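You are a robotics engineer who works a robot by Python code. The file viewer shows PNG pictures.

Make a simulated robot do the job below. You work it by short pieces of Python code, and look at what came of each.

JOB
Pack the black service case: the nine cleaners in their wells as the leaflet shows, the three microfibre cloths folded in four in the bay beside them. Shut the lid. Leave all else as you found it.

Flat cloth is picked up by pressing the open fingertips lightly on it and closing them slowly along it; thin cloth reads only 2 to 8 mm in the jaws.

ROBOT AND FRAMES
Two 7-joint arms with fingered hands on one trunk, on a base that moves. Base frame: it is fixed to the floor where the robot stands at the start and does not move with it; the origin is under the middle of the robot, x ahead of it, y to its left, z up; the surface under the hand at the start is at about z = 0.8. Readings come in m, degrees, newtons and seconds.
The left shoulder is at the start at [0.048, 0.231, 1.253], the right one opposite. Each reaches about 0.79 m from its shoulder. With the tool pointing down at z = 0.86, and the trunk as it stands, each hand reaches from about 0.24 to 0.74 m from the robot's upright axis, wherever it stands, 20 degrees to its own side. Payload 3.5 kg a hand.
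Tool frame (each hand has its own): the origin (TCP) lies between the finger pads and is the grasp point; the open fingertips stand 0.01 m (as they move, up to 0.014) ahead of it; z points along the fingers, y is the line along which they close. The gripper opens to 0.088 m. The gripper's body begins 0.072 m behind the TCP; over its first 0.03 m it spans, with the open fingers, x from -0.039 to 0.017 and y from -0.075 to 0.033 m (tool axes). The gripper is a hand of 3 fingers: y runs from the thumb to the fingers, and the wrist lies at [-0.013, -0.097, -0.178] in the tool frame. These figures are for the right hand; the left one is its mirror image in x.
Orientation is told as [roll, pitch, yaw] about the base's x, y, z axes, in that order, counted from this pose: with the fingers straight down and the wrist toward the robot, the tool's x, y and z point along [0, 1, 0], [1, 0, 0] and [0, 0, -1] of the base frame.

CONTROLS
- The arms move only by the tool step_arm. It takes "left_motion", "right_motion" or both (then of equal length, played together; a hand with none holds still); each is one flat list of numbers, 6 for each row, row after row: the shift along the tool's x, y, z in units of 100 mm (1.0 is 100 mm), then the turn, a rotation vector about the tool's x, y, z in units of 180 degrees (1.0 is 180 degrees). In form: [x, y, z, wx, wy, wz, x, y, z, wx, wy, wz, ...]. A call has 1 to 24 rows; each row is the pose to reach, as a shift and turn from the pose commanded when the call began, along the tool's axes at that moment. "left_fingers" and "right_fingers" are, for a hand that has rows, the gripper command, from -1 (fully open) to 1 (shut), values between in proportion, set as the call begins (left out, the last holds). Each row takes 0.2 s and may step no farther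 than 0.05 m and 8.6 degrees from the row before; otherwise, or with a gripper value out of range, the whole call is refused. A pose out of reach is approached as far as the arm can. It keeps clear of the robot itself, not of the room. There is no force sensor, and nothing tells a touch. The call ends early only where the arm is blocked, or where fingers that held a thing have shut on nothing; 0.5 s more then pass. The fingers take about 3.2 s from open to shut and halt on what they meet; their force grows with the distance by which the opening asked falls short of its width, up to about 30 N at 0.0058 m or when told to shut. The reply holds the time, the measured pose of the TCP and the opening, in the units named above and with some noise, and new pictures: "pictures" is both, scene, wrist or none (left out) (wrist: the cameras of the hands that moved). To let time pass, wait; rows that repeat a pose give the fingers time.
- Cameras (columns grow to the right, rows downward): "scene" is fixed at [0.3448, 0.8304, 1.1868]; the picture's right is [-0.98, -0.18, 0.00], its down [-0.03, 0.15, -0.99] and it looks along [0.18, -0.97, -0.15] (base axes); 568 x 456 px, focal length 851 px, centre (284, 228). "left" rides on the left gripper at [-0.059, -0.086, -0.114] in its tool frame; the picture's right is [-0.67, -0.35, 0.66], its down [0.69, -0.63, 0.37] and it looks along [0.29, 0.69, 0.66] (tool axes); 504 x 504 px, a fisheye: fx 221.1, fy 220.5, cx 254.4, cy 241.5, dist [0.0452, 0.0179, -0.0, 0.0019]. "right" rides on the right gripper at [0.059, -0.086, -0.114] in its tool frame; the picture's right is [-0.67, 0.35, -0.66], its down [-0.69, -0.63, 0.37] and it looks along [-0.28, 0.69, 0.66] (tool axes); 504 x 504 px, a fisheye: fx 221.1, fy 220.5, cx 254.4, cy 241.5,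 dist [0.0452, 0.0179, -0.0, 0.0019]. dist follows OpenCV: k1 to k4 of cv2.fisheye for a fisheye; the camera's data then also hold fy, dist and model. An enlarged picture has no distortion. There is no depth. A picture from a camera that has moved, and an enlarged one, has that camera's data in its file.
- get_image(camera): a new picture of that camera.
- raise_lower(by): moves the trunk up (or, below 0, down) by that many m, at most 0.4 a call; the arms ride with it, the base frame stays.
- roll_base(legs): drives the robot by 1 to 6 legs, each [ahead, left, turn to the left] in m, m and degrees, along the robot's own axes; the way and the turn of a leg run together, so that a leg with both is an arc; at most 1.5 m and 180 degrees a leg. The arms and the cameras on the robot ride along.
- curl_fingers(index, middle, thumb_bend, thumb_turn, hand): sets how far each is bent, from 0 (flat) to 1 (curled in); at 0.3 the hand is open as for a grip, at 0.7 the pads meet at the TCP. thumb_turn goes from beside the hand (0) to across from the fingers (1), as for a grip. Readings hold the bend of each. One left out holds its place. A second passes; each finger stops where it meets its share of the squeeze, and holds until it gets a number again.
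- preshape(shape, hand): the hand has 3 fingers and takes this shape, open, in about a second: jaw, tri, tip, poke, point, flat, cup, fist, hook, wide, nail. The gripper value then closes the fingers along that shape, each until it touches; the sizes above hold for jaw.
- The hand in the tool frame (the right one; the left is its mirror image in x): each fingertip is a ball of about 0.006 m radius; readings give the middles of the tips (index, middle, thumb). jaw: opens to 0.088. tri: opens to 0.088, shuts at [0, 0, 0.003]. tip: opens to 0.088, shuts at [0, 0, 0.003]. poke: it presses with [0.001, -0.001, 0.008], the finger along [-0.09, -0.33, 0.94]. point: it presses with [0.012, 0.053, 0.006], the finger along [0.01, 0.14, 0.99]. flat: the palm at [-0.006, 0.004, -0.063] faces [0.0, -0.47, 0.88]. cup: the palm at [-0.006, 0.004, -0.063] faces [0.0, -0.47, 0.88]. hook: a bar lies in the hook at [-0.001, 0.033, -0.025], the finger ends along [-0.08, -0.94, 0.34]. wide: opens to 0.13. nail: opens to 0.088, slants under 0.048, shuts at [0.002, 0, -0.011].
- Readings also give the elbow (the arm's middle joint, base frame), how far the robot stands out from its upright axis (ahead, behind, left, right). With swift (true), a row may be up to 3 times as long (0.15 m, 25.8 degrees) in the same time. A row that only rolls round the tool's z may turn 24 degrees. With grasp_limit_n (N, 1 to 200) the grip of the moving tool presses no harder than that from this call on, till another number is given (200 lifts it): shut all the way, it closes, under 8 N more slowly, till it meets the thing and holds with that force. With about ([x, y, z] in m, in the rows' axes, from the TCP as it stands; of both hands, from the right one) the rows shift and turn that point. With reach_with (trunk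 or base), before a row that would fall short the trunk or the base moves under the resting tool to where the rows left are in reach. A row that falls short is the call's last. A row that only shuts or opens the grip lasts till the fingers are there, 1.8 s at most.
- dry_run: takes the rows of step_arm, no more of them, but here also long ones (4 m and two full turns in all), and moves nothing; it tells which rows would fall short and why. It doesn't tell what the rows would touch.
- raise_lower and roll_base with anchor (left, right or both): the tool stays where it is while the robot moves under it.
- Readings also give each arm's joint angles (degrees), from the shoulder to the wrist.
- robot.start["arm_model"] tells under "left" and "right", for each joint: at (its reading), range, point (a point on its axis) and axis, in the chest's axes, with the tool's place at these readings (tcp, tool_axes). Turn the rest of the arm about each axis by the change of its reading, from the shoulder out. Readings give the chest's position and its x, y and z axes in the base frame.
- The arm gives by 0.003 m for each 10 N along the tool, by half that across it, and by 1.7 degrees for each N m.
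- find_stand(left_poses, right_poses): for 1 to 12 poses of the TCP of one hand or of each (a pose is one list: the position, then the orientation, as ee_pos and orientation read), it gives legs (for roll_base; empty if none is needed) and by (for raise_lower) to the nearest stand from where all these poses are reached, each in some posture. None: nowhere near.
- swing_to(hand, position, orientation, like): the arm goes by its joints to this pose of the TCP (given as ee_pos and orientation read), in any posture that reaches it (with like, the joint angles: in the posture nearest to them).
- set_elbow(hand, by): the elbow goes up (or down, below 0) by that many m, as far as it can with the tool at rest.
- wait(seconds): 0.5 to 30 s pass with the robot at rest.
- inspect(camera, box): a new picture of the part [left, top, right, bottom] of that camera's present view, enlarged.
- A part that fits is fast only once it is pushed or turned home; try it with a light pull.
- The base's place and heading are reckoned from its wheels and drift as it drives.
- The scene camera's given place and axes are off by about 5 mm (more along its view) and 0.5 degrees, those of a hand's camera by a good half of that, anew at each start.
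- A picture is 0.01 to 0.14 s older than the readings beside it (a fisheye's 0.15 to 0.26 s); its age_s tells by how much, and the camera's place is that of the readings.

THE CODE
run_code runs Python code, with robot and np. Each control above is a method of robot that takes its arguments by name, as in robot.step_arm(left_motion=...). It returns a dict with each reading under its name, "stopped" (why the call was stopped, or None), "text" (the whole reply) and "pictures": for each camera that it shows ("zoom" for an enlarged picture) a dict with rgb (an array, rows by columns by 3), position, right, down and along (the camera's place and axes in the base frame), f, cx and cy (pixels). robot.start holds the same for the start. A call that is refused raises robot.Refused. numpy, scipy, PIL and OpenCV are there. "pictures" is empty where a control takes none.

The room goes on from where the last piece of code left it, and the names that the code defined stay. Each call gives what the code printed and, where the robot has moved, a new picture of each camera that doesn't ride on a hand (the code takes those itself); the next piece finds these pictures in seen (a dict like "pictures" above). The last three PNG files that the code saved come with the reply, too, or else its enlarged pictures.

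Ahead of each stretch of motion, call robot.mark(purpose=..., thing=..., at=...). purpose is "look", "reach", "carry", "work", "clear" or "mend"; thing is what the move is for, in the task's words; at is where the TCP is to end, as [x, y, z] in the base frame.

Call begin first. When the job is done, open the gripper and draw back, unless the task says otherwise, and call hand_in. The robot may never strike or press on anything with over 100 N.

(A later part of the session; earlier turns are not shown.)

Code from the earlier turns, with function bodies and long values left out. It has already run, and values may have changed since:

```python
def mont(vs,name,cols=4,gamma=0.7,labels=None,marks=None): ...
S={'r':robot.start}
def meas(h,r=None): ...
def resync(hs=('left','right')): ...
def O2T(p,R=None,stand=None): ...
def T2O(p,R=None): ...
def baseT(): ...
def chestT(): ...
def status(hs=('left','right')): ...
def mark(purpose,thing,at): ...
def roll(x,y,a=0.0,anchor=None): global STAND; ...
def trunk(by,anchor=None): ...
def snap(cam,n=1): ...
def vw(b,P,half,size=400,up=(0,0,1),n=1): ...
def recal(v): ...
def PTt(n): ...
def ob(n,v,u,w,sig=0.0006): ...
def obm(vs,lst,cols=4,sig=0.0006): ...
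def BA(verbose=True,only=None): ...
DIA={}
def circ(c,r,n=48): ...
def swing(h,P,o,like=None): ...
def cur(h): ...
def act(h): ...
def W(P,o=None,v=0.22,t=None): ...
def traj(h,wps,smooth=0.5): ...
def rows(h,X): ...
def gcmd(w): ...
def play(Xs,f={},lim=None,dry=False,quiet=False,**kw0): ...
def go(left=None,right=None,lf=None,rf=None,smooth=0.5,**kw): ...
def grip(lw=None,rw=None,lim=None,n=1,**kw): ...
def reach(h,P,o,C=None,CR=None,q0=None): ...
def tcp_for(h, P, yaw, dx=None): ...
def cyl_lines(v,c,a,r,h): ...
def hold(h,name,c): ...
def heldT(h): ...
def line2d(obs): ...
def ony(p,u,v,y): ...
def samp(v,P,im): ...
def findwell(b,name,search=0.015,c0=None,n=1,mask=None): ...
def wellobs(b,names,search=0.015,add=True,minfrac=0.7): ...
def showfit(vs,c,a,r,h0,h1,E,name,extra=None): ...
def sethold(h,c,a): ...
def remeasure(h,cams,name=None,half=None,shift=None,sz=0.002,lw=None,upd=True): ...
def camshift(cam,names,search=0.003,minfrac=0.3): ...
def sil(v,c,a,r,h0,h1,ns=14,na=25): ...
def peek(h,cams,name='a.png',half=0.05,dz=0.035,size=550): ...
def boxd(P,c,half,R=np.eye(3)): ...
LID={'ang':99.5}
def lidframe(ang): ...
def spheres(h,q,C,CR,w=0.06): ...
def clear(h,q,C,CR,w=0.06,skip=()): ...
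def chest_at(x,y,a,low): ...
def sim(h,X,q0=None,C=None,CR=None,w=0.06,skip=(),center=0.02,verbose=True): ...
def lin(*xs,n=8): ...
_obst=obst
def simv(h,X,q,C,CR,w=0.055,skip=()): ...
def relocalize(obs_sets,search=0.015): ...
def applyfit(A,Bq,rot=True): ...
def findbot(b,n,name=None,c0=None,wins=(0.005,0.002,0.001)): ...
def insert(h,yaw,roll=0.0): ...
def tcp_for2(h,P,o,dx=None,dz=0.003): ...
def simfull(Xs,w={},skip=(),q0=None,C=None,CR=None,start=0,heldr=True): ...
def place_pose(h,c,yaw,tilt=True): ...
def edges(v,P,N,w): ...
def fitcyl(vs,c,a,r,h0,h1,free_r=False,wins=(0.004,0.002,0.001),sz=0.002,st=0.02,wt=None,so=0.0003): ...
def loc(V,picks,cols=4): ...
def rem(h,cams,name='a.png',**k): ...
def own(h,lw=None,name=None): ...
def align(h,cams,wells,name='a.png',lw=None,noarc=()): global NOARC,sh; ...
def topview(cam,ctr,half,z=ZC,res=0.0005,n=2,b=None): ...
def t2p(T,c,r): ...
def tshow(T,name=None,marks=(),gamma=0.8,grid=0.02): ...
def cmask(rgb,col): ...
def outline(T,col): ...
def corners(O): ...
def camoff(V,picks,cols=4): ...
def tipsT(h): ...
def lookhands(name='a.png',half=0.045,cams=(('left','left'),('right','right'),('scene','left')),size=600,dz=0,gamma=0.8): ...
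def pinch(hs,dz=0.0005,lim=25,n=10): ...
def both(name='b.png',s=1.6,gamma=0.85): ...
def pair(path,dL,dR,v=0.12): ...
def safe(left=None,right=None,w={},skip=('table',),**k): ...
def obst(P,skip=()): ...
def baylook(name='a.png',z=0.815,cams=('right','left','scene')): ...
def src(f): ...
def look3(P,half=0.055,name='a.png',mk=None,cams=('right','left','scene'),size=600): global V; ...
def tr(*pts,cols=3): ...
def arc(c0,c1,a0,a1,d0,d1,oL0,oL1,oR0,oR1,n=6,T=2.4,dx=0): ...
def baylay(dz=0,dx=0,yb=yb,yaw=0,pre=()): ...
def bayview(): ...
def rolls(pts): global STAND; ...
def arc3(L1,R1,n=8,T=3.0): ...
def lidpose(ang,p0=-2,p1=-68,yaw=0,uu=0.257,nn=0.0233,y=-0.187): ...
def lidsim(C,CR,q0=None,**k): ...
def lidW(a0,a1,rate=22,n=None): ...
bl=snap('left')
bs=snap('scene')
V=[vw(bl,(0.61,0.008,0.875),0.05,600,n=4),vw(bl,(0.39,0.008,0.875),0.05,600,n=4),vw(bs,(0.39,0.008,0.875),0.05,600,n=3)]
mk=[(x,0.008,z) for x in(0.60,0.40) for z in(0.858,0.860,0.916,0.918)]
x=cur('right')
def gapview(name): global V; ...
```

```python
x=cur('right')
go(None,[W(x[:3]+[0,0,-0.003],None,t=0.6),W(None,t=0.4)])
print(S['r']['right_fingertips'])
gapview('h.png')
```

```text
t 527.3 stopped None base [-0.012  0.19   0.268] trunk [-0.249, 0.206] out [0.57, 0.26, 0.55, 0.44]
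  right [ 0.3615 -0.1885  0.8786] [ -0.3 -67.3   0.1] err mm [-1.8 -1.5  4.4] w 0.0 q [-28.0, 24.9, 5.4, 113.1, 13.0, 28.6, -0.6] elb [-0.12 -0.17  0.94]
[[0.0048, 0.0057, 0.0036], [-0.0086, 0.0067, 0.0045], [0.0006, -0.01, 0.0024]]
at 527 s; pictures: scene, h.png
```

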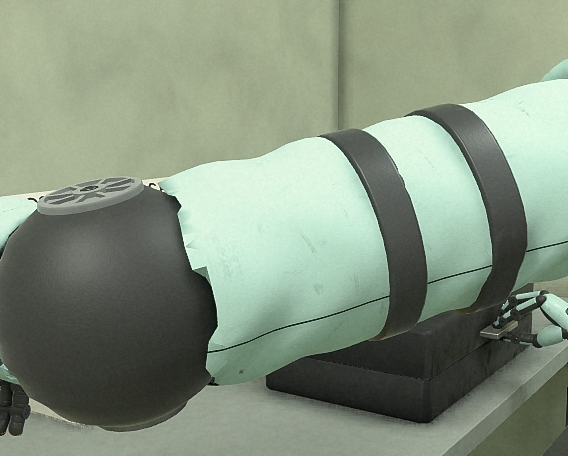

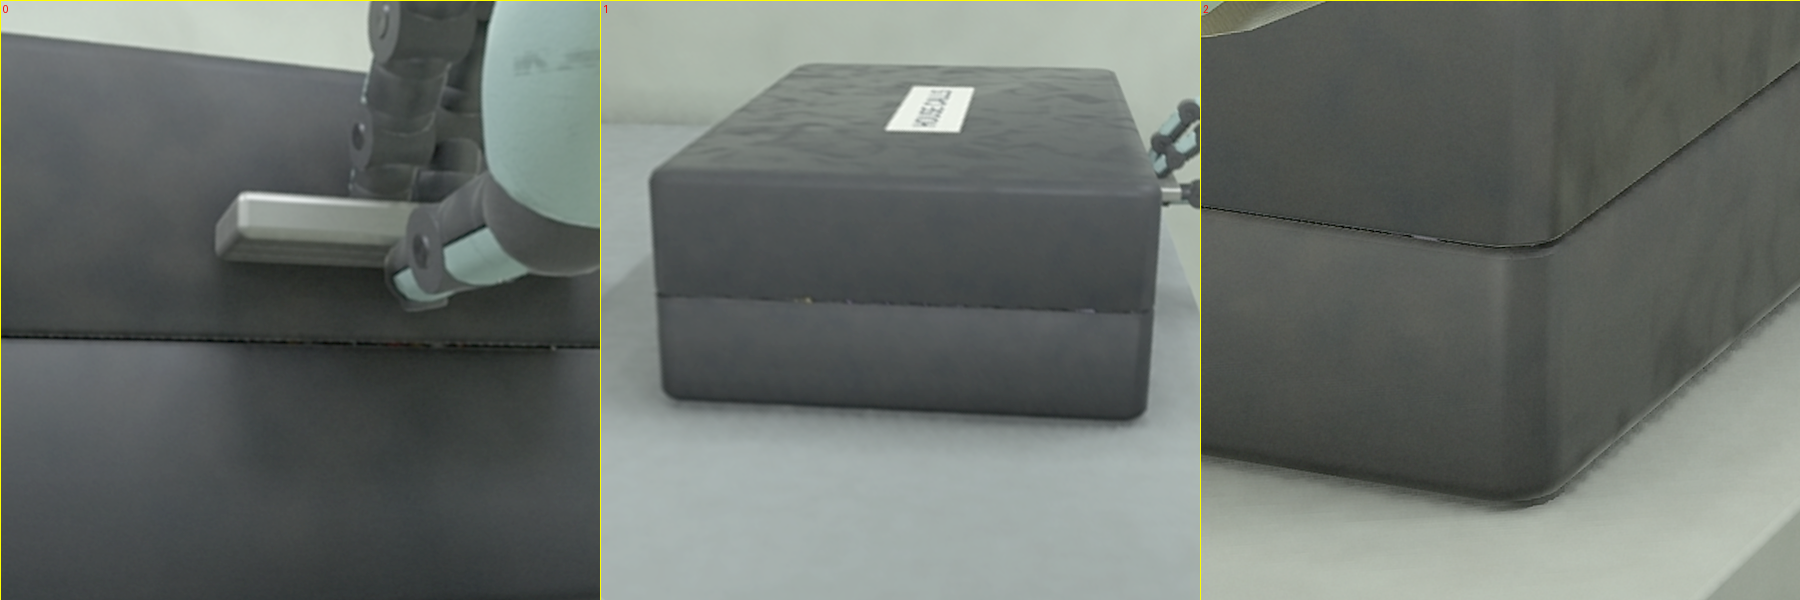

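```python
x=cur('right')
go(None,[W(x[:3]+[-0.0005,0,0.0056],None,t=0.6),W(None,t=0.4)])
print(S['r']['right_fingertips'])
gapview('i.png')
```

```text
t 528.8 stopped None base [-0.012  0.19   0.268] trunk [-0.249, 0.206] out [0.57, 0.26, 0.55, 0.44]
  right [ 0.362  -0.1884  0.8797] [  0.1 -66.9  -0.1] err mm [-0.8 -1.4 -0.1] w 0.0004 q [-28.3, 25.1, 5.5, 113.8, 13.4, 27.7, -0.2] elb [-0.12 -0.17  0.94]
[[0.005, 0.0044, 0.0036], [-0.0087, 0.006, 0.0037], [0.0, -0.011, 0.0029]]
at 529 s; pictures: scene, i.png
```

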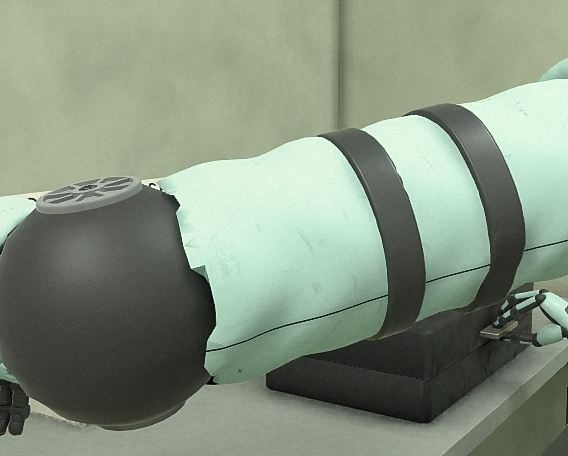

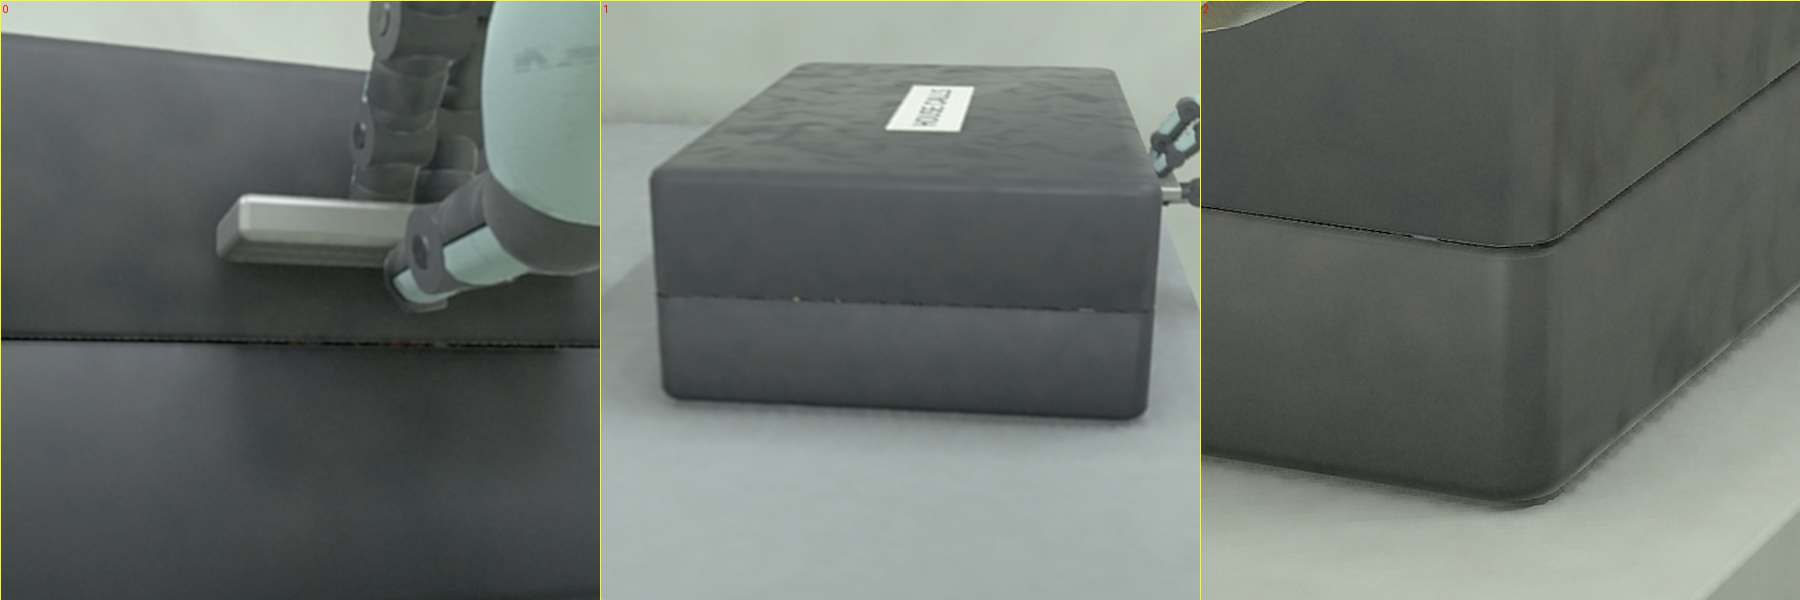

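```python
LID['ang']=0
x=cur('right')
wr1=[W(None,t=0.6)]
wr2=[W(x[:3]+[-0.035,0,-0.002],None,v=0.07),W((0.30,-0.23,0.93),(0,-50,0),v=0.12),W((0.30,-0.27,1.0),(0,-25,0),v=0.15),W(None,t=0.2)]
wl2=[W((0.51,0.51,0.94),(0,0,-66),t=0.5),W((0.38,0.50,0.99),(0,-5,-35),v=0.12),W(None,t=0.2)]
q=safe(wl2,wr2,w={'right':0.03,'left':0.088},skip=())
```

```text
12 rows err 0.0002 margin 1 [(-0.009, 'r', 'lid', 'thumb', 0), (0.02, 'r', 'case', 'thumb', 0), (0.031, 'r', 'orange', 'fing', 0), (0.047, 'r', 'table', 'thumb', 0), (0.084, 'r', 'purple', 'fing', 0)] {'left': [23.0, 112.0, -31.0, 132.0, 100.0, -27.0, 14.0], 'right': [-65.0, 65.0, 50.0, 136.0, 59.0, -22.0, 35.0]}
at 529 s; pictures: none, as the robot has not moved
```

```python
wr2=[W(x[:3]+[-0.035,0,-0.002],None,v=0.07),W((0.325,-0.23,0.935),(0,-62,-3),v=0.12),W((0.36,-0.33,1.05),(0,-55,-12),v=0.16),W(None,t=0.2)]
wl2=[W((0.515,0.51,0.94),(0,0,-67),t=0.5),W((0.45,0.48,1.0),(0,-10,-55),v=0.08),W(None,t=0.2)]
q=safe(wl2,wr2,w={'right':0.03,'left':0.088},skip=())
Xs={'right':traj('right',wr2),'left':traj('left',wl2)};q=simfull(Xs,w={'right':0.06,'left':0.088},start=3)
```

```text
14 rows err 0.0002 margin 14 [(-0.009, 'r', 'lid', 'thumb', 0), (0.02, 'r', 'case', 'thumb', 0), (0.031, 'r', 'orange', 'fing', 0), (0.047, 'r', 'table', 'thumb', 0), (0.079, 'r', 'purple', 'fing', 6)] {'left': [35.0, 88.0, -28.0, 112.0, 126.0, -54.0, -18.0], 'right': [-30.0, 40.0, 41.0, 129.0, 42.0, -21.0, 26.0]}
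14 rows err 0.0002 margin 14 [(0.027, 'r', 'lid', 'fing', 3), (0.048, 'r', 'table', 'thumb', 3), (0.053, 'r', 'orange', 'fing', 3), (0.059, 'r', 'case', 'thumb', 3), (0.076, 'r', 'purple', 'fing', 5)] {'right': [-30.0, 40.0, 41.0, 129.0, 42.0, -21.0, 26.0], 'left': [35.0, 88.0, -28.0, 112.0, 126.0, -54.0, -18.0]}
at 529 s; pictures: none, as the robot has not moved
```

```python
mark('clear','lid',(0.36,-0.33,1.05))
go(None,[W(x[:3]+[-0.0005,0,-0.0005],None,t=0.3)],rf=0.016,smooth=0.2)
print(tipsT('right'),S['r']['right_fingertips'])
assert S['r'].get('right_opening',1)>0.01 if 'right_opening' in S['r'] else True
print([k for k in S['r'] if k.startswith('right')])
V=[vw(snap('right'),(0.37,-0.187,0.88),0.04,600,n=2),vw(snap('scene'),(0.37,-0.187,0.88),0.05,600,n=2)]
mont(V,'j.png',cols=2)
```

```text
t 531.0 stopped None base [-0.012  0.19   0.268] trunk [-0.249, 0.206] out [0.57, 0.26, 0.55, 0.44]
  right [ 0.3626 -0.1877  0.8791] [ -0.1 -66.3   0.1] err mm [ 0.3 -0.7 -0.2] w 0.0156 q [-28.1, 25.2, 5.5, 113.9, 13.7, 26.7, 0.0] elb [-0.12 -0.17  0.94]
[[ 0.3718 -0.1833  0.8905]
 [ 0.3722 -0.1968  0.8902]
 [ 0.3597 -0.1881  0.864 ]] [[0.0044, 0.0142, 0.0039], [-0.0091, 0.014, 0.0044], [-0.0003, -0.015, 0.0035]]
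['right_ee_pos', 'right_orientation', 'right_width', 'right_shape', 'right_bend', 'right_fingertips', 'right_joint angles', 'right_elbow', "right joints allow a turn about the tool's z of"]
at 531 s; pictures: scene, j.png
```

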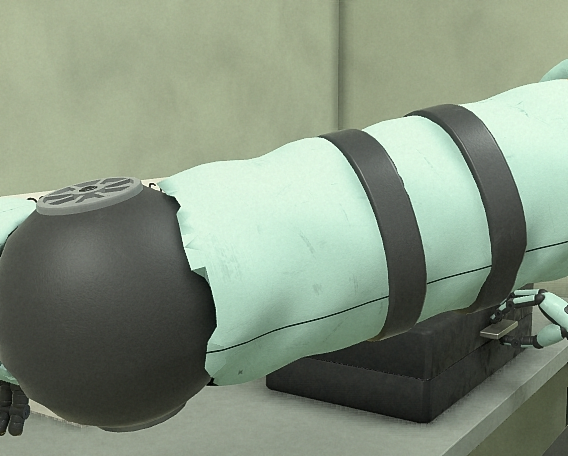

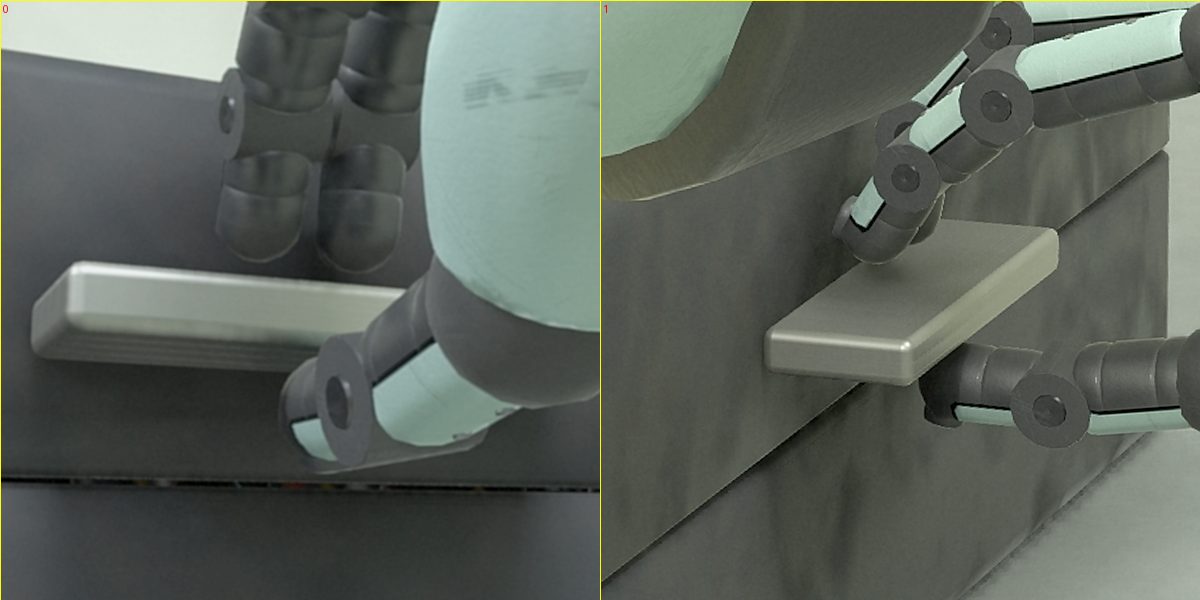

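```python
go(None,[W(x[:3]+[-0.035,0,-0.001],None,v=0.09)],smooth=0.3,quiet=True)
wr2=[W((0.32,-0.23,0.935),(0,-62,-3),v=0.12),W((0.36,-0.33,1.05),(0,-55,-12),v=0.16),W(None,t=0.2)]
wl2=[W((0.45,0.48,1.0),(0,-10,-55),v=0.06),W(None,t=0.2)]
go(wl2,wr2,lf=0.088,rf=0.088)
both('k.png')
bs=snap('scene');bl=snap('left')
V=[vw(bl,(0.55,-0.05,0.9),0.33,800,n=3),vw(bs,(0.42,-0.1,0.86),0.14,800,n=3)]
mont(V,'l.png',cols=2,gamma=0.65)
```

```text
t 535.3 stopped None base [-0.012  0.19   0.268] trunk [-0.249, 0.206] out [0.51, 0.26, 0.59, 0.55]
  left [0.4505 0.4794 1.0004] [  0.   -9.8 -55.3] err mm [ 0.5 -0.6  0.4] w 0.0811 q [36.0, 88.3, -30.1, 111.5, 126.9, -53.2, -18.8] elb [0.13 0.72 1.17]
  right [ 0.3598 -0.3305  1.0494] [  0.2 -55.  -12. ] err mm [-0.2 -0.5 -0.6] w 0.0796 q [-30.4, 40.6, 40.7, 129.6, 41.6, -20.8, 26.6] elb [-0.11 -0.25  1.  ]
at 537 s; pictures: scene, k.png, l.png
```

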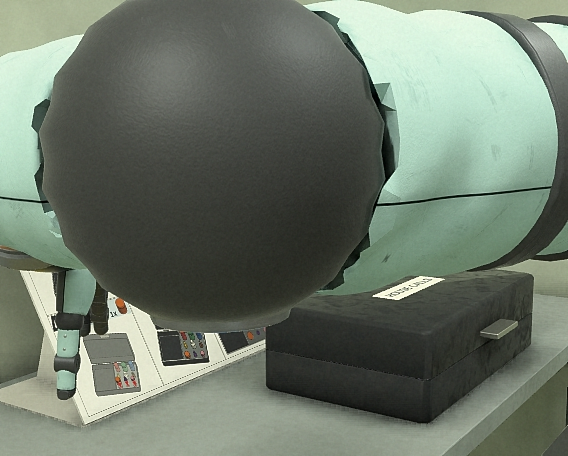

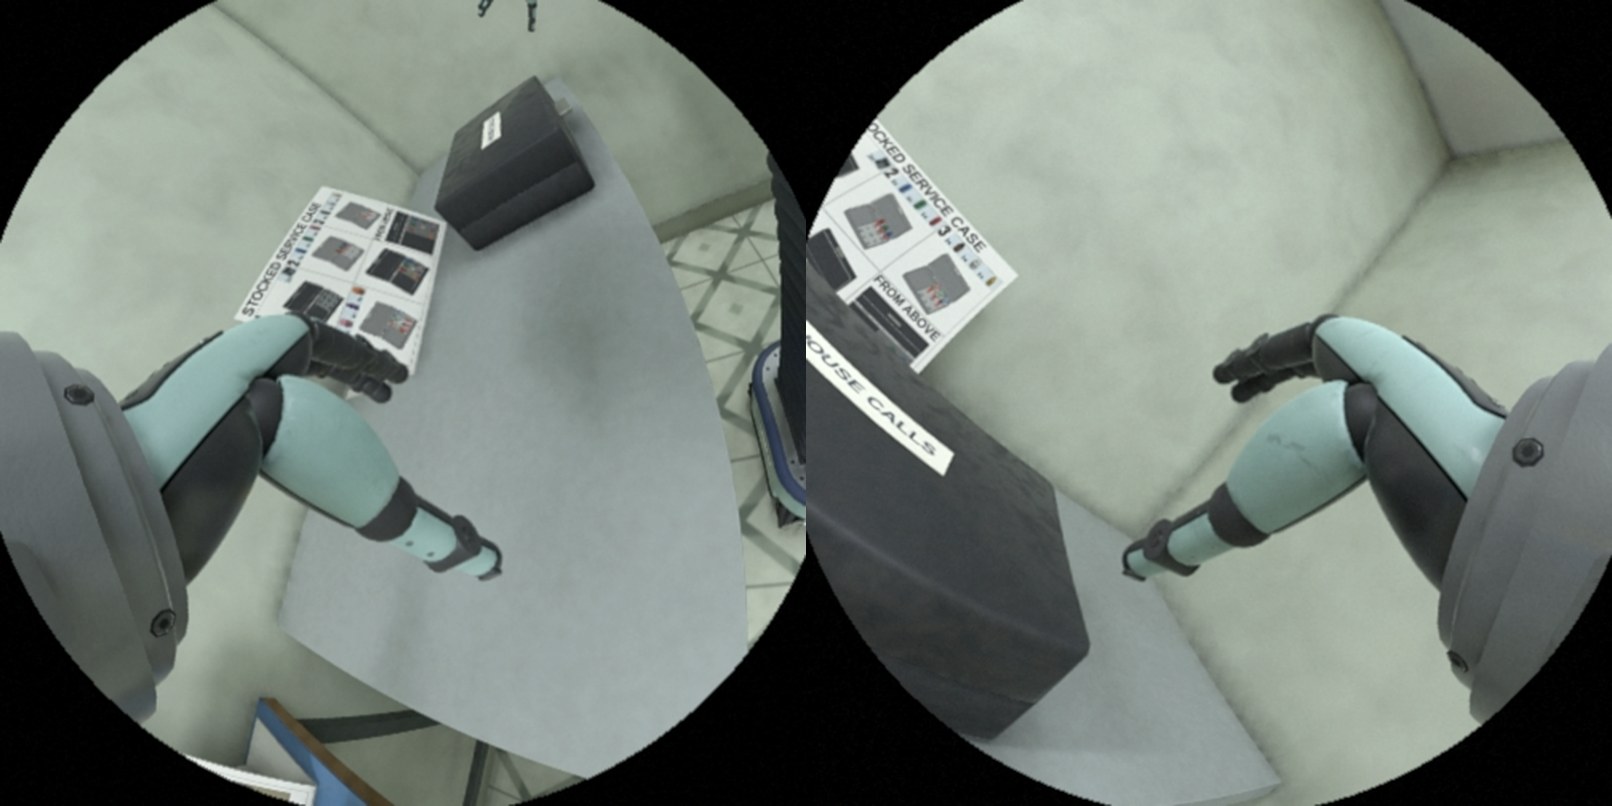

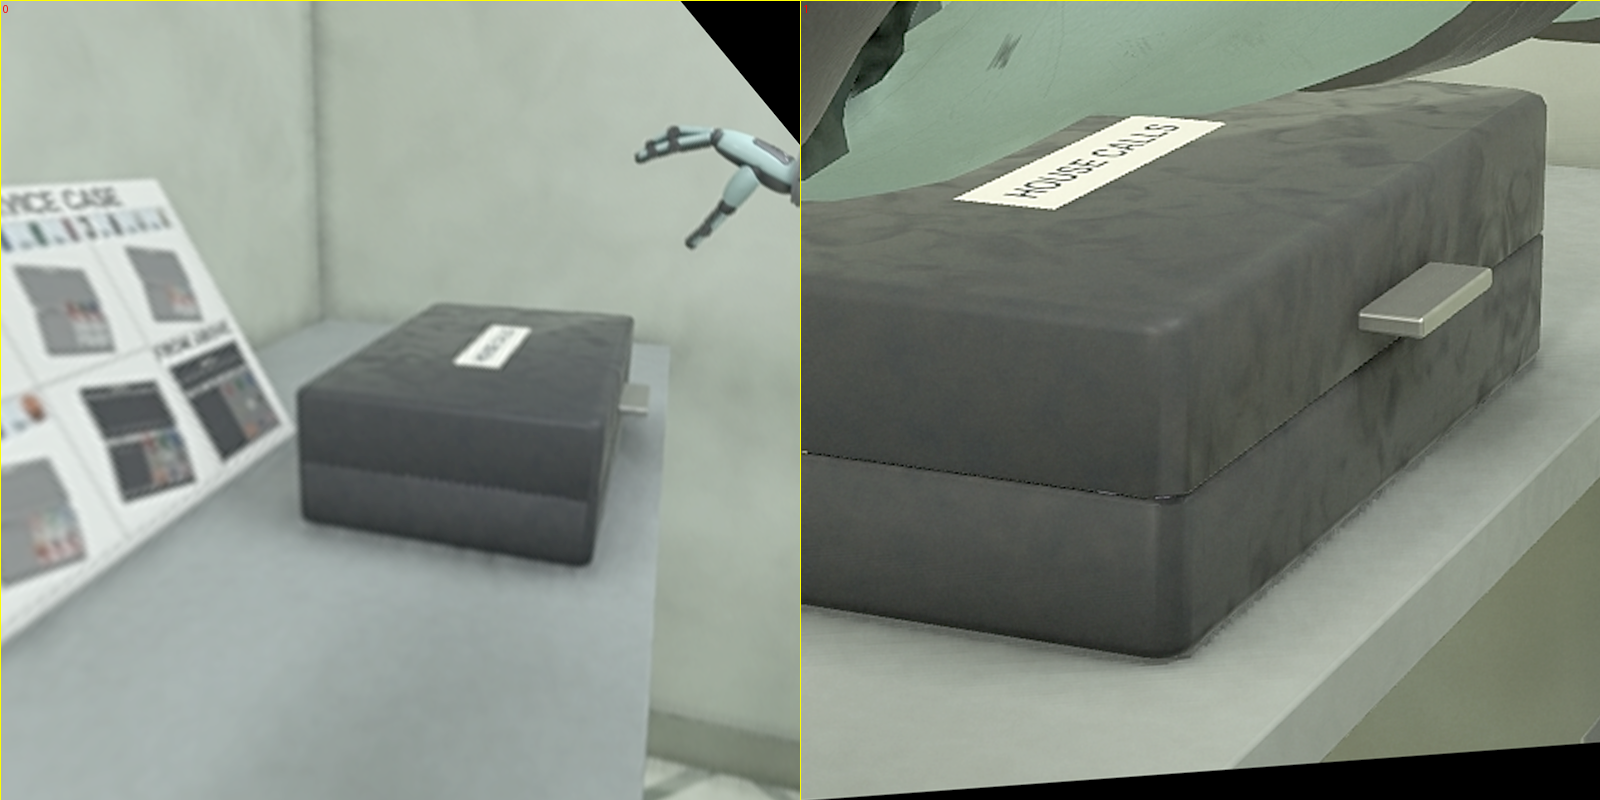

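Request:
hand_in()

```text
Handed in.
```

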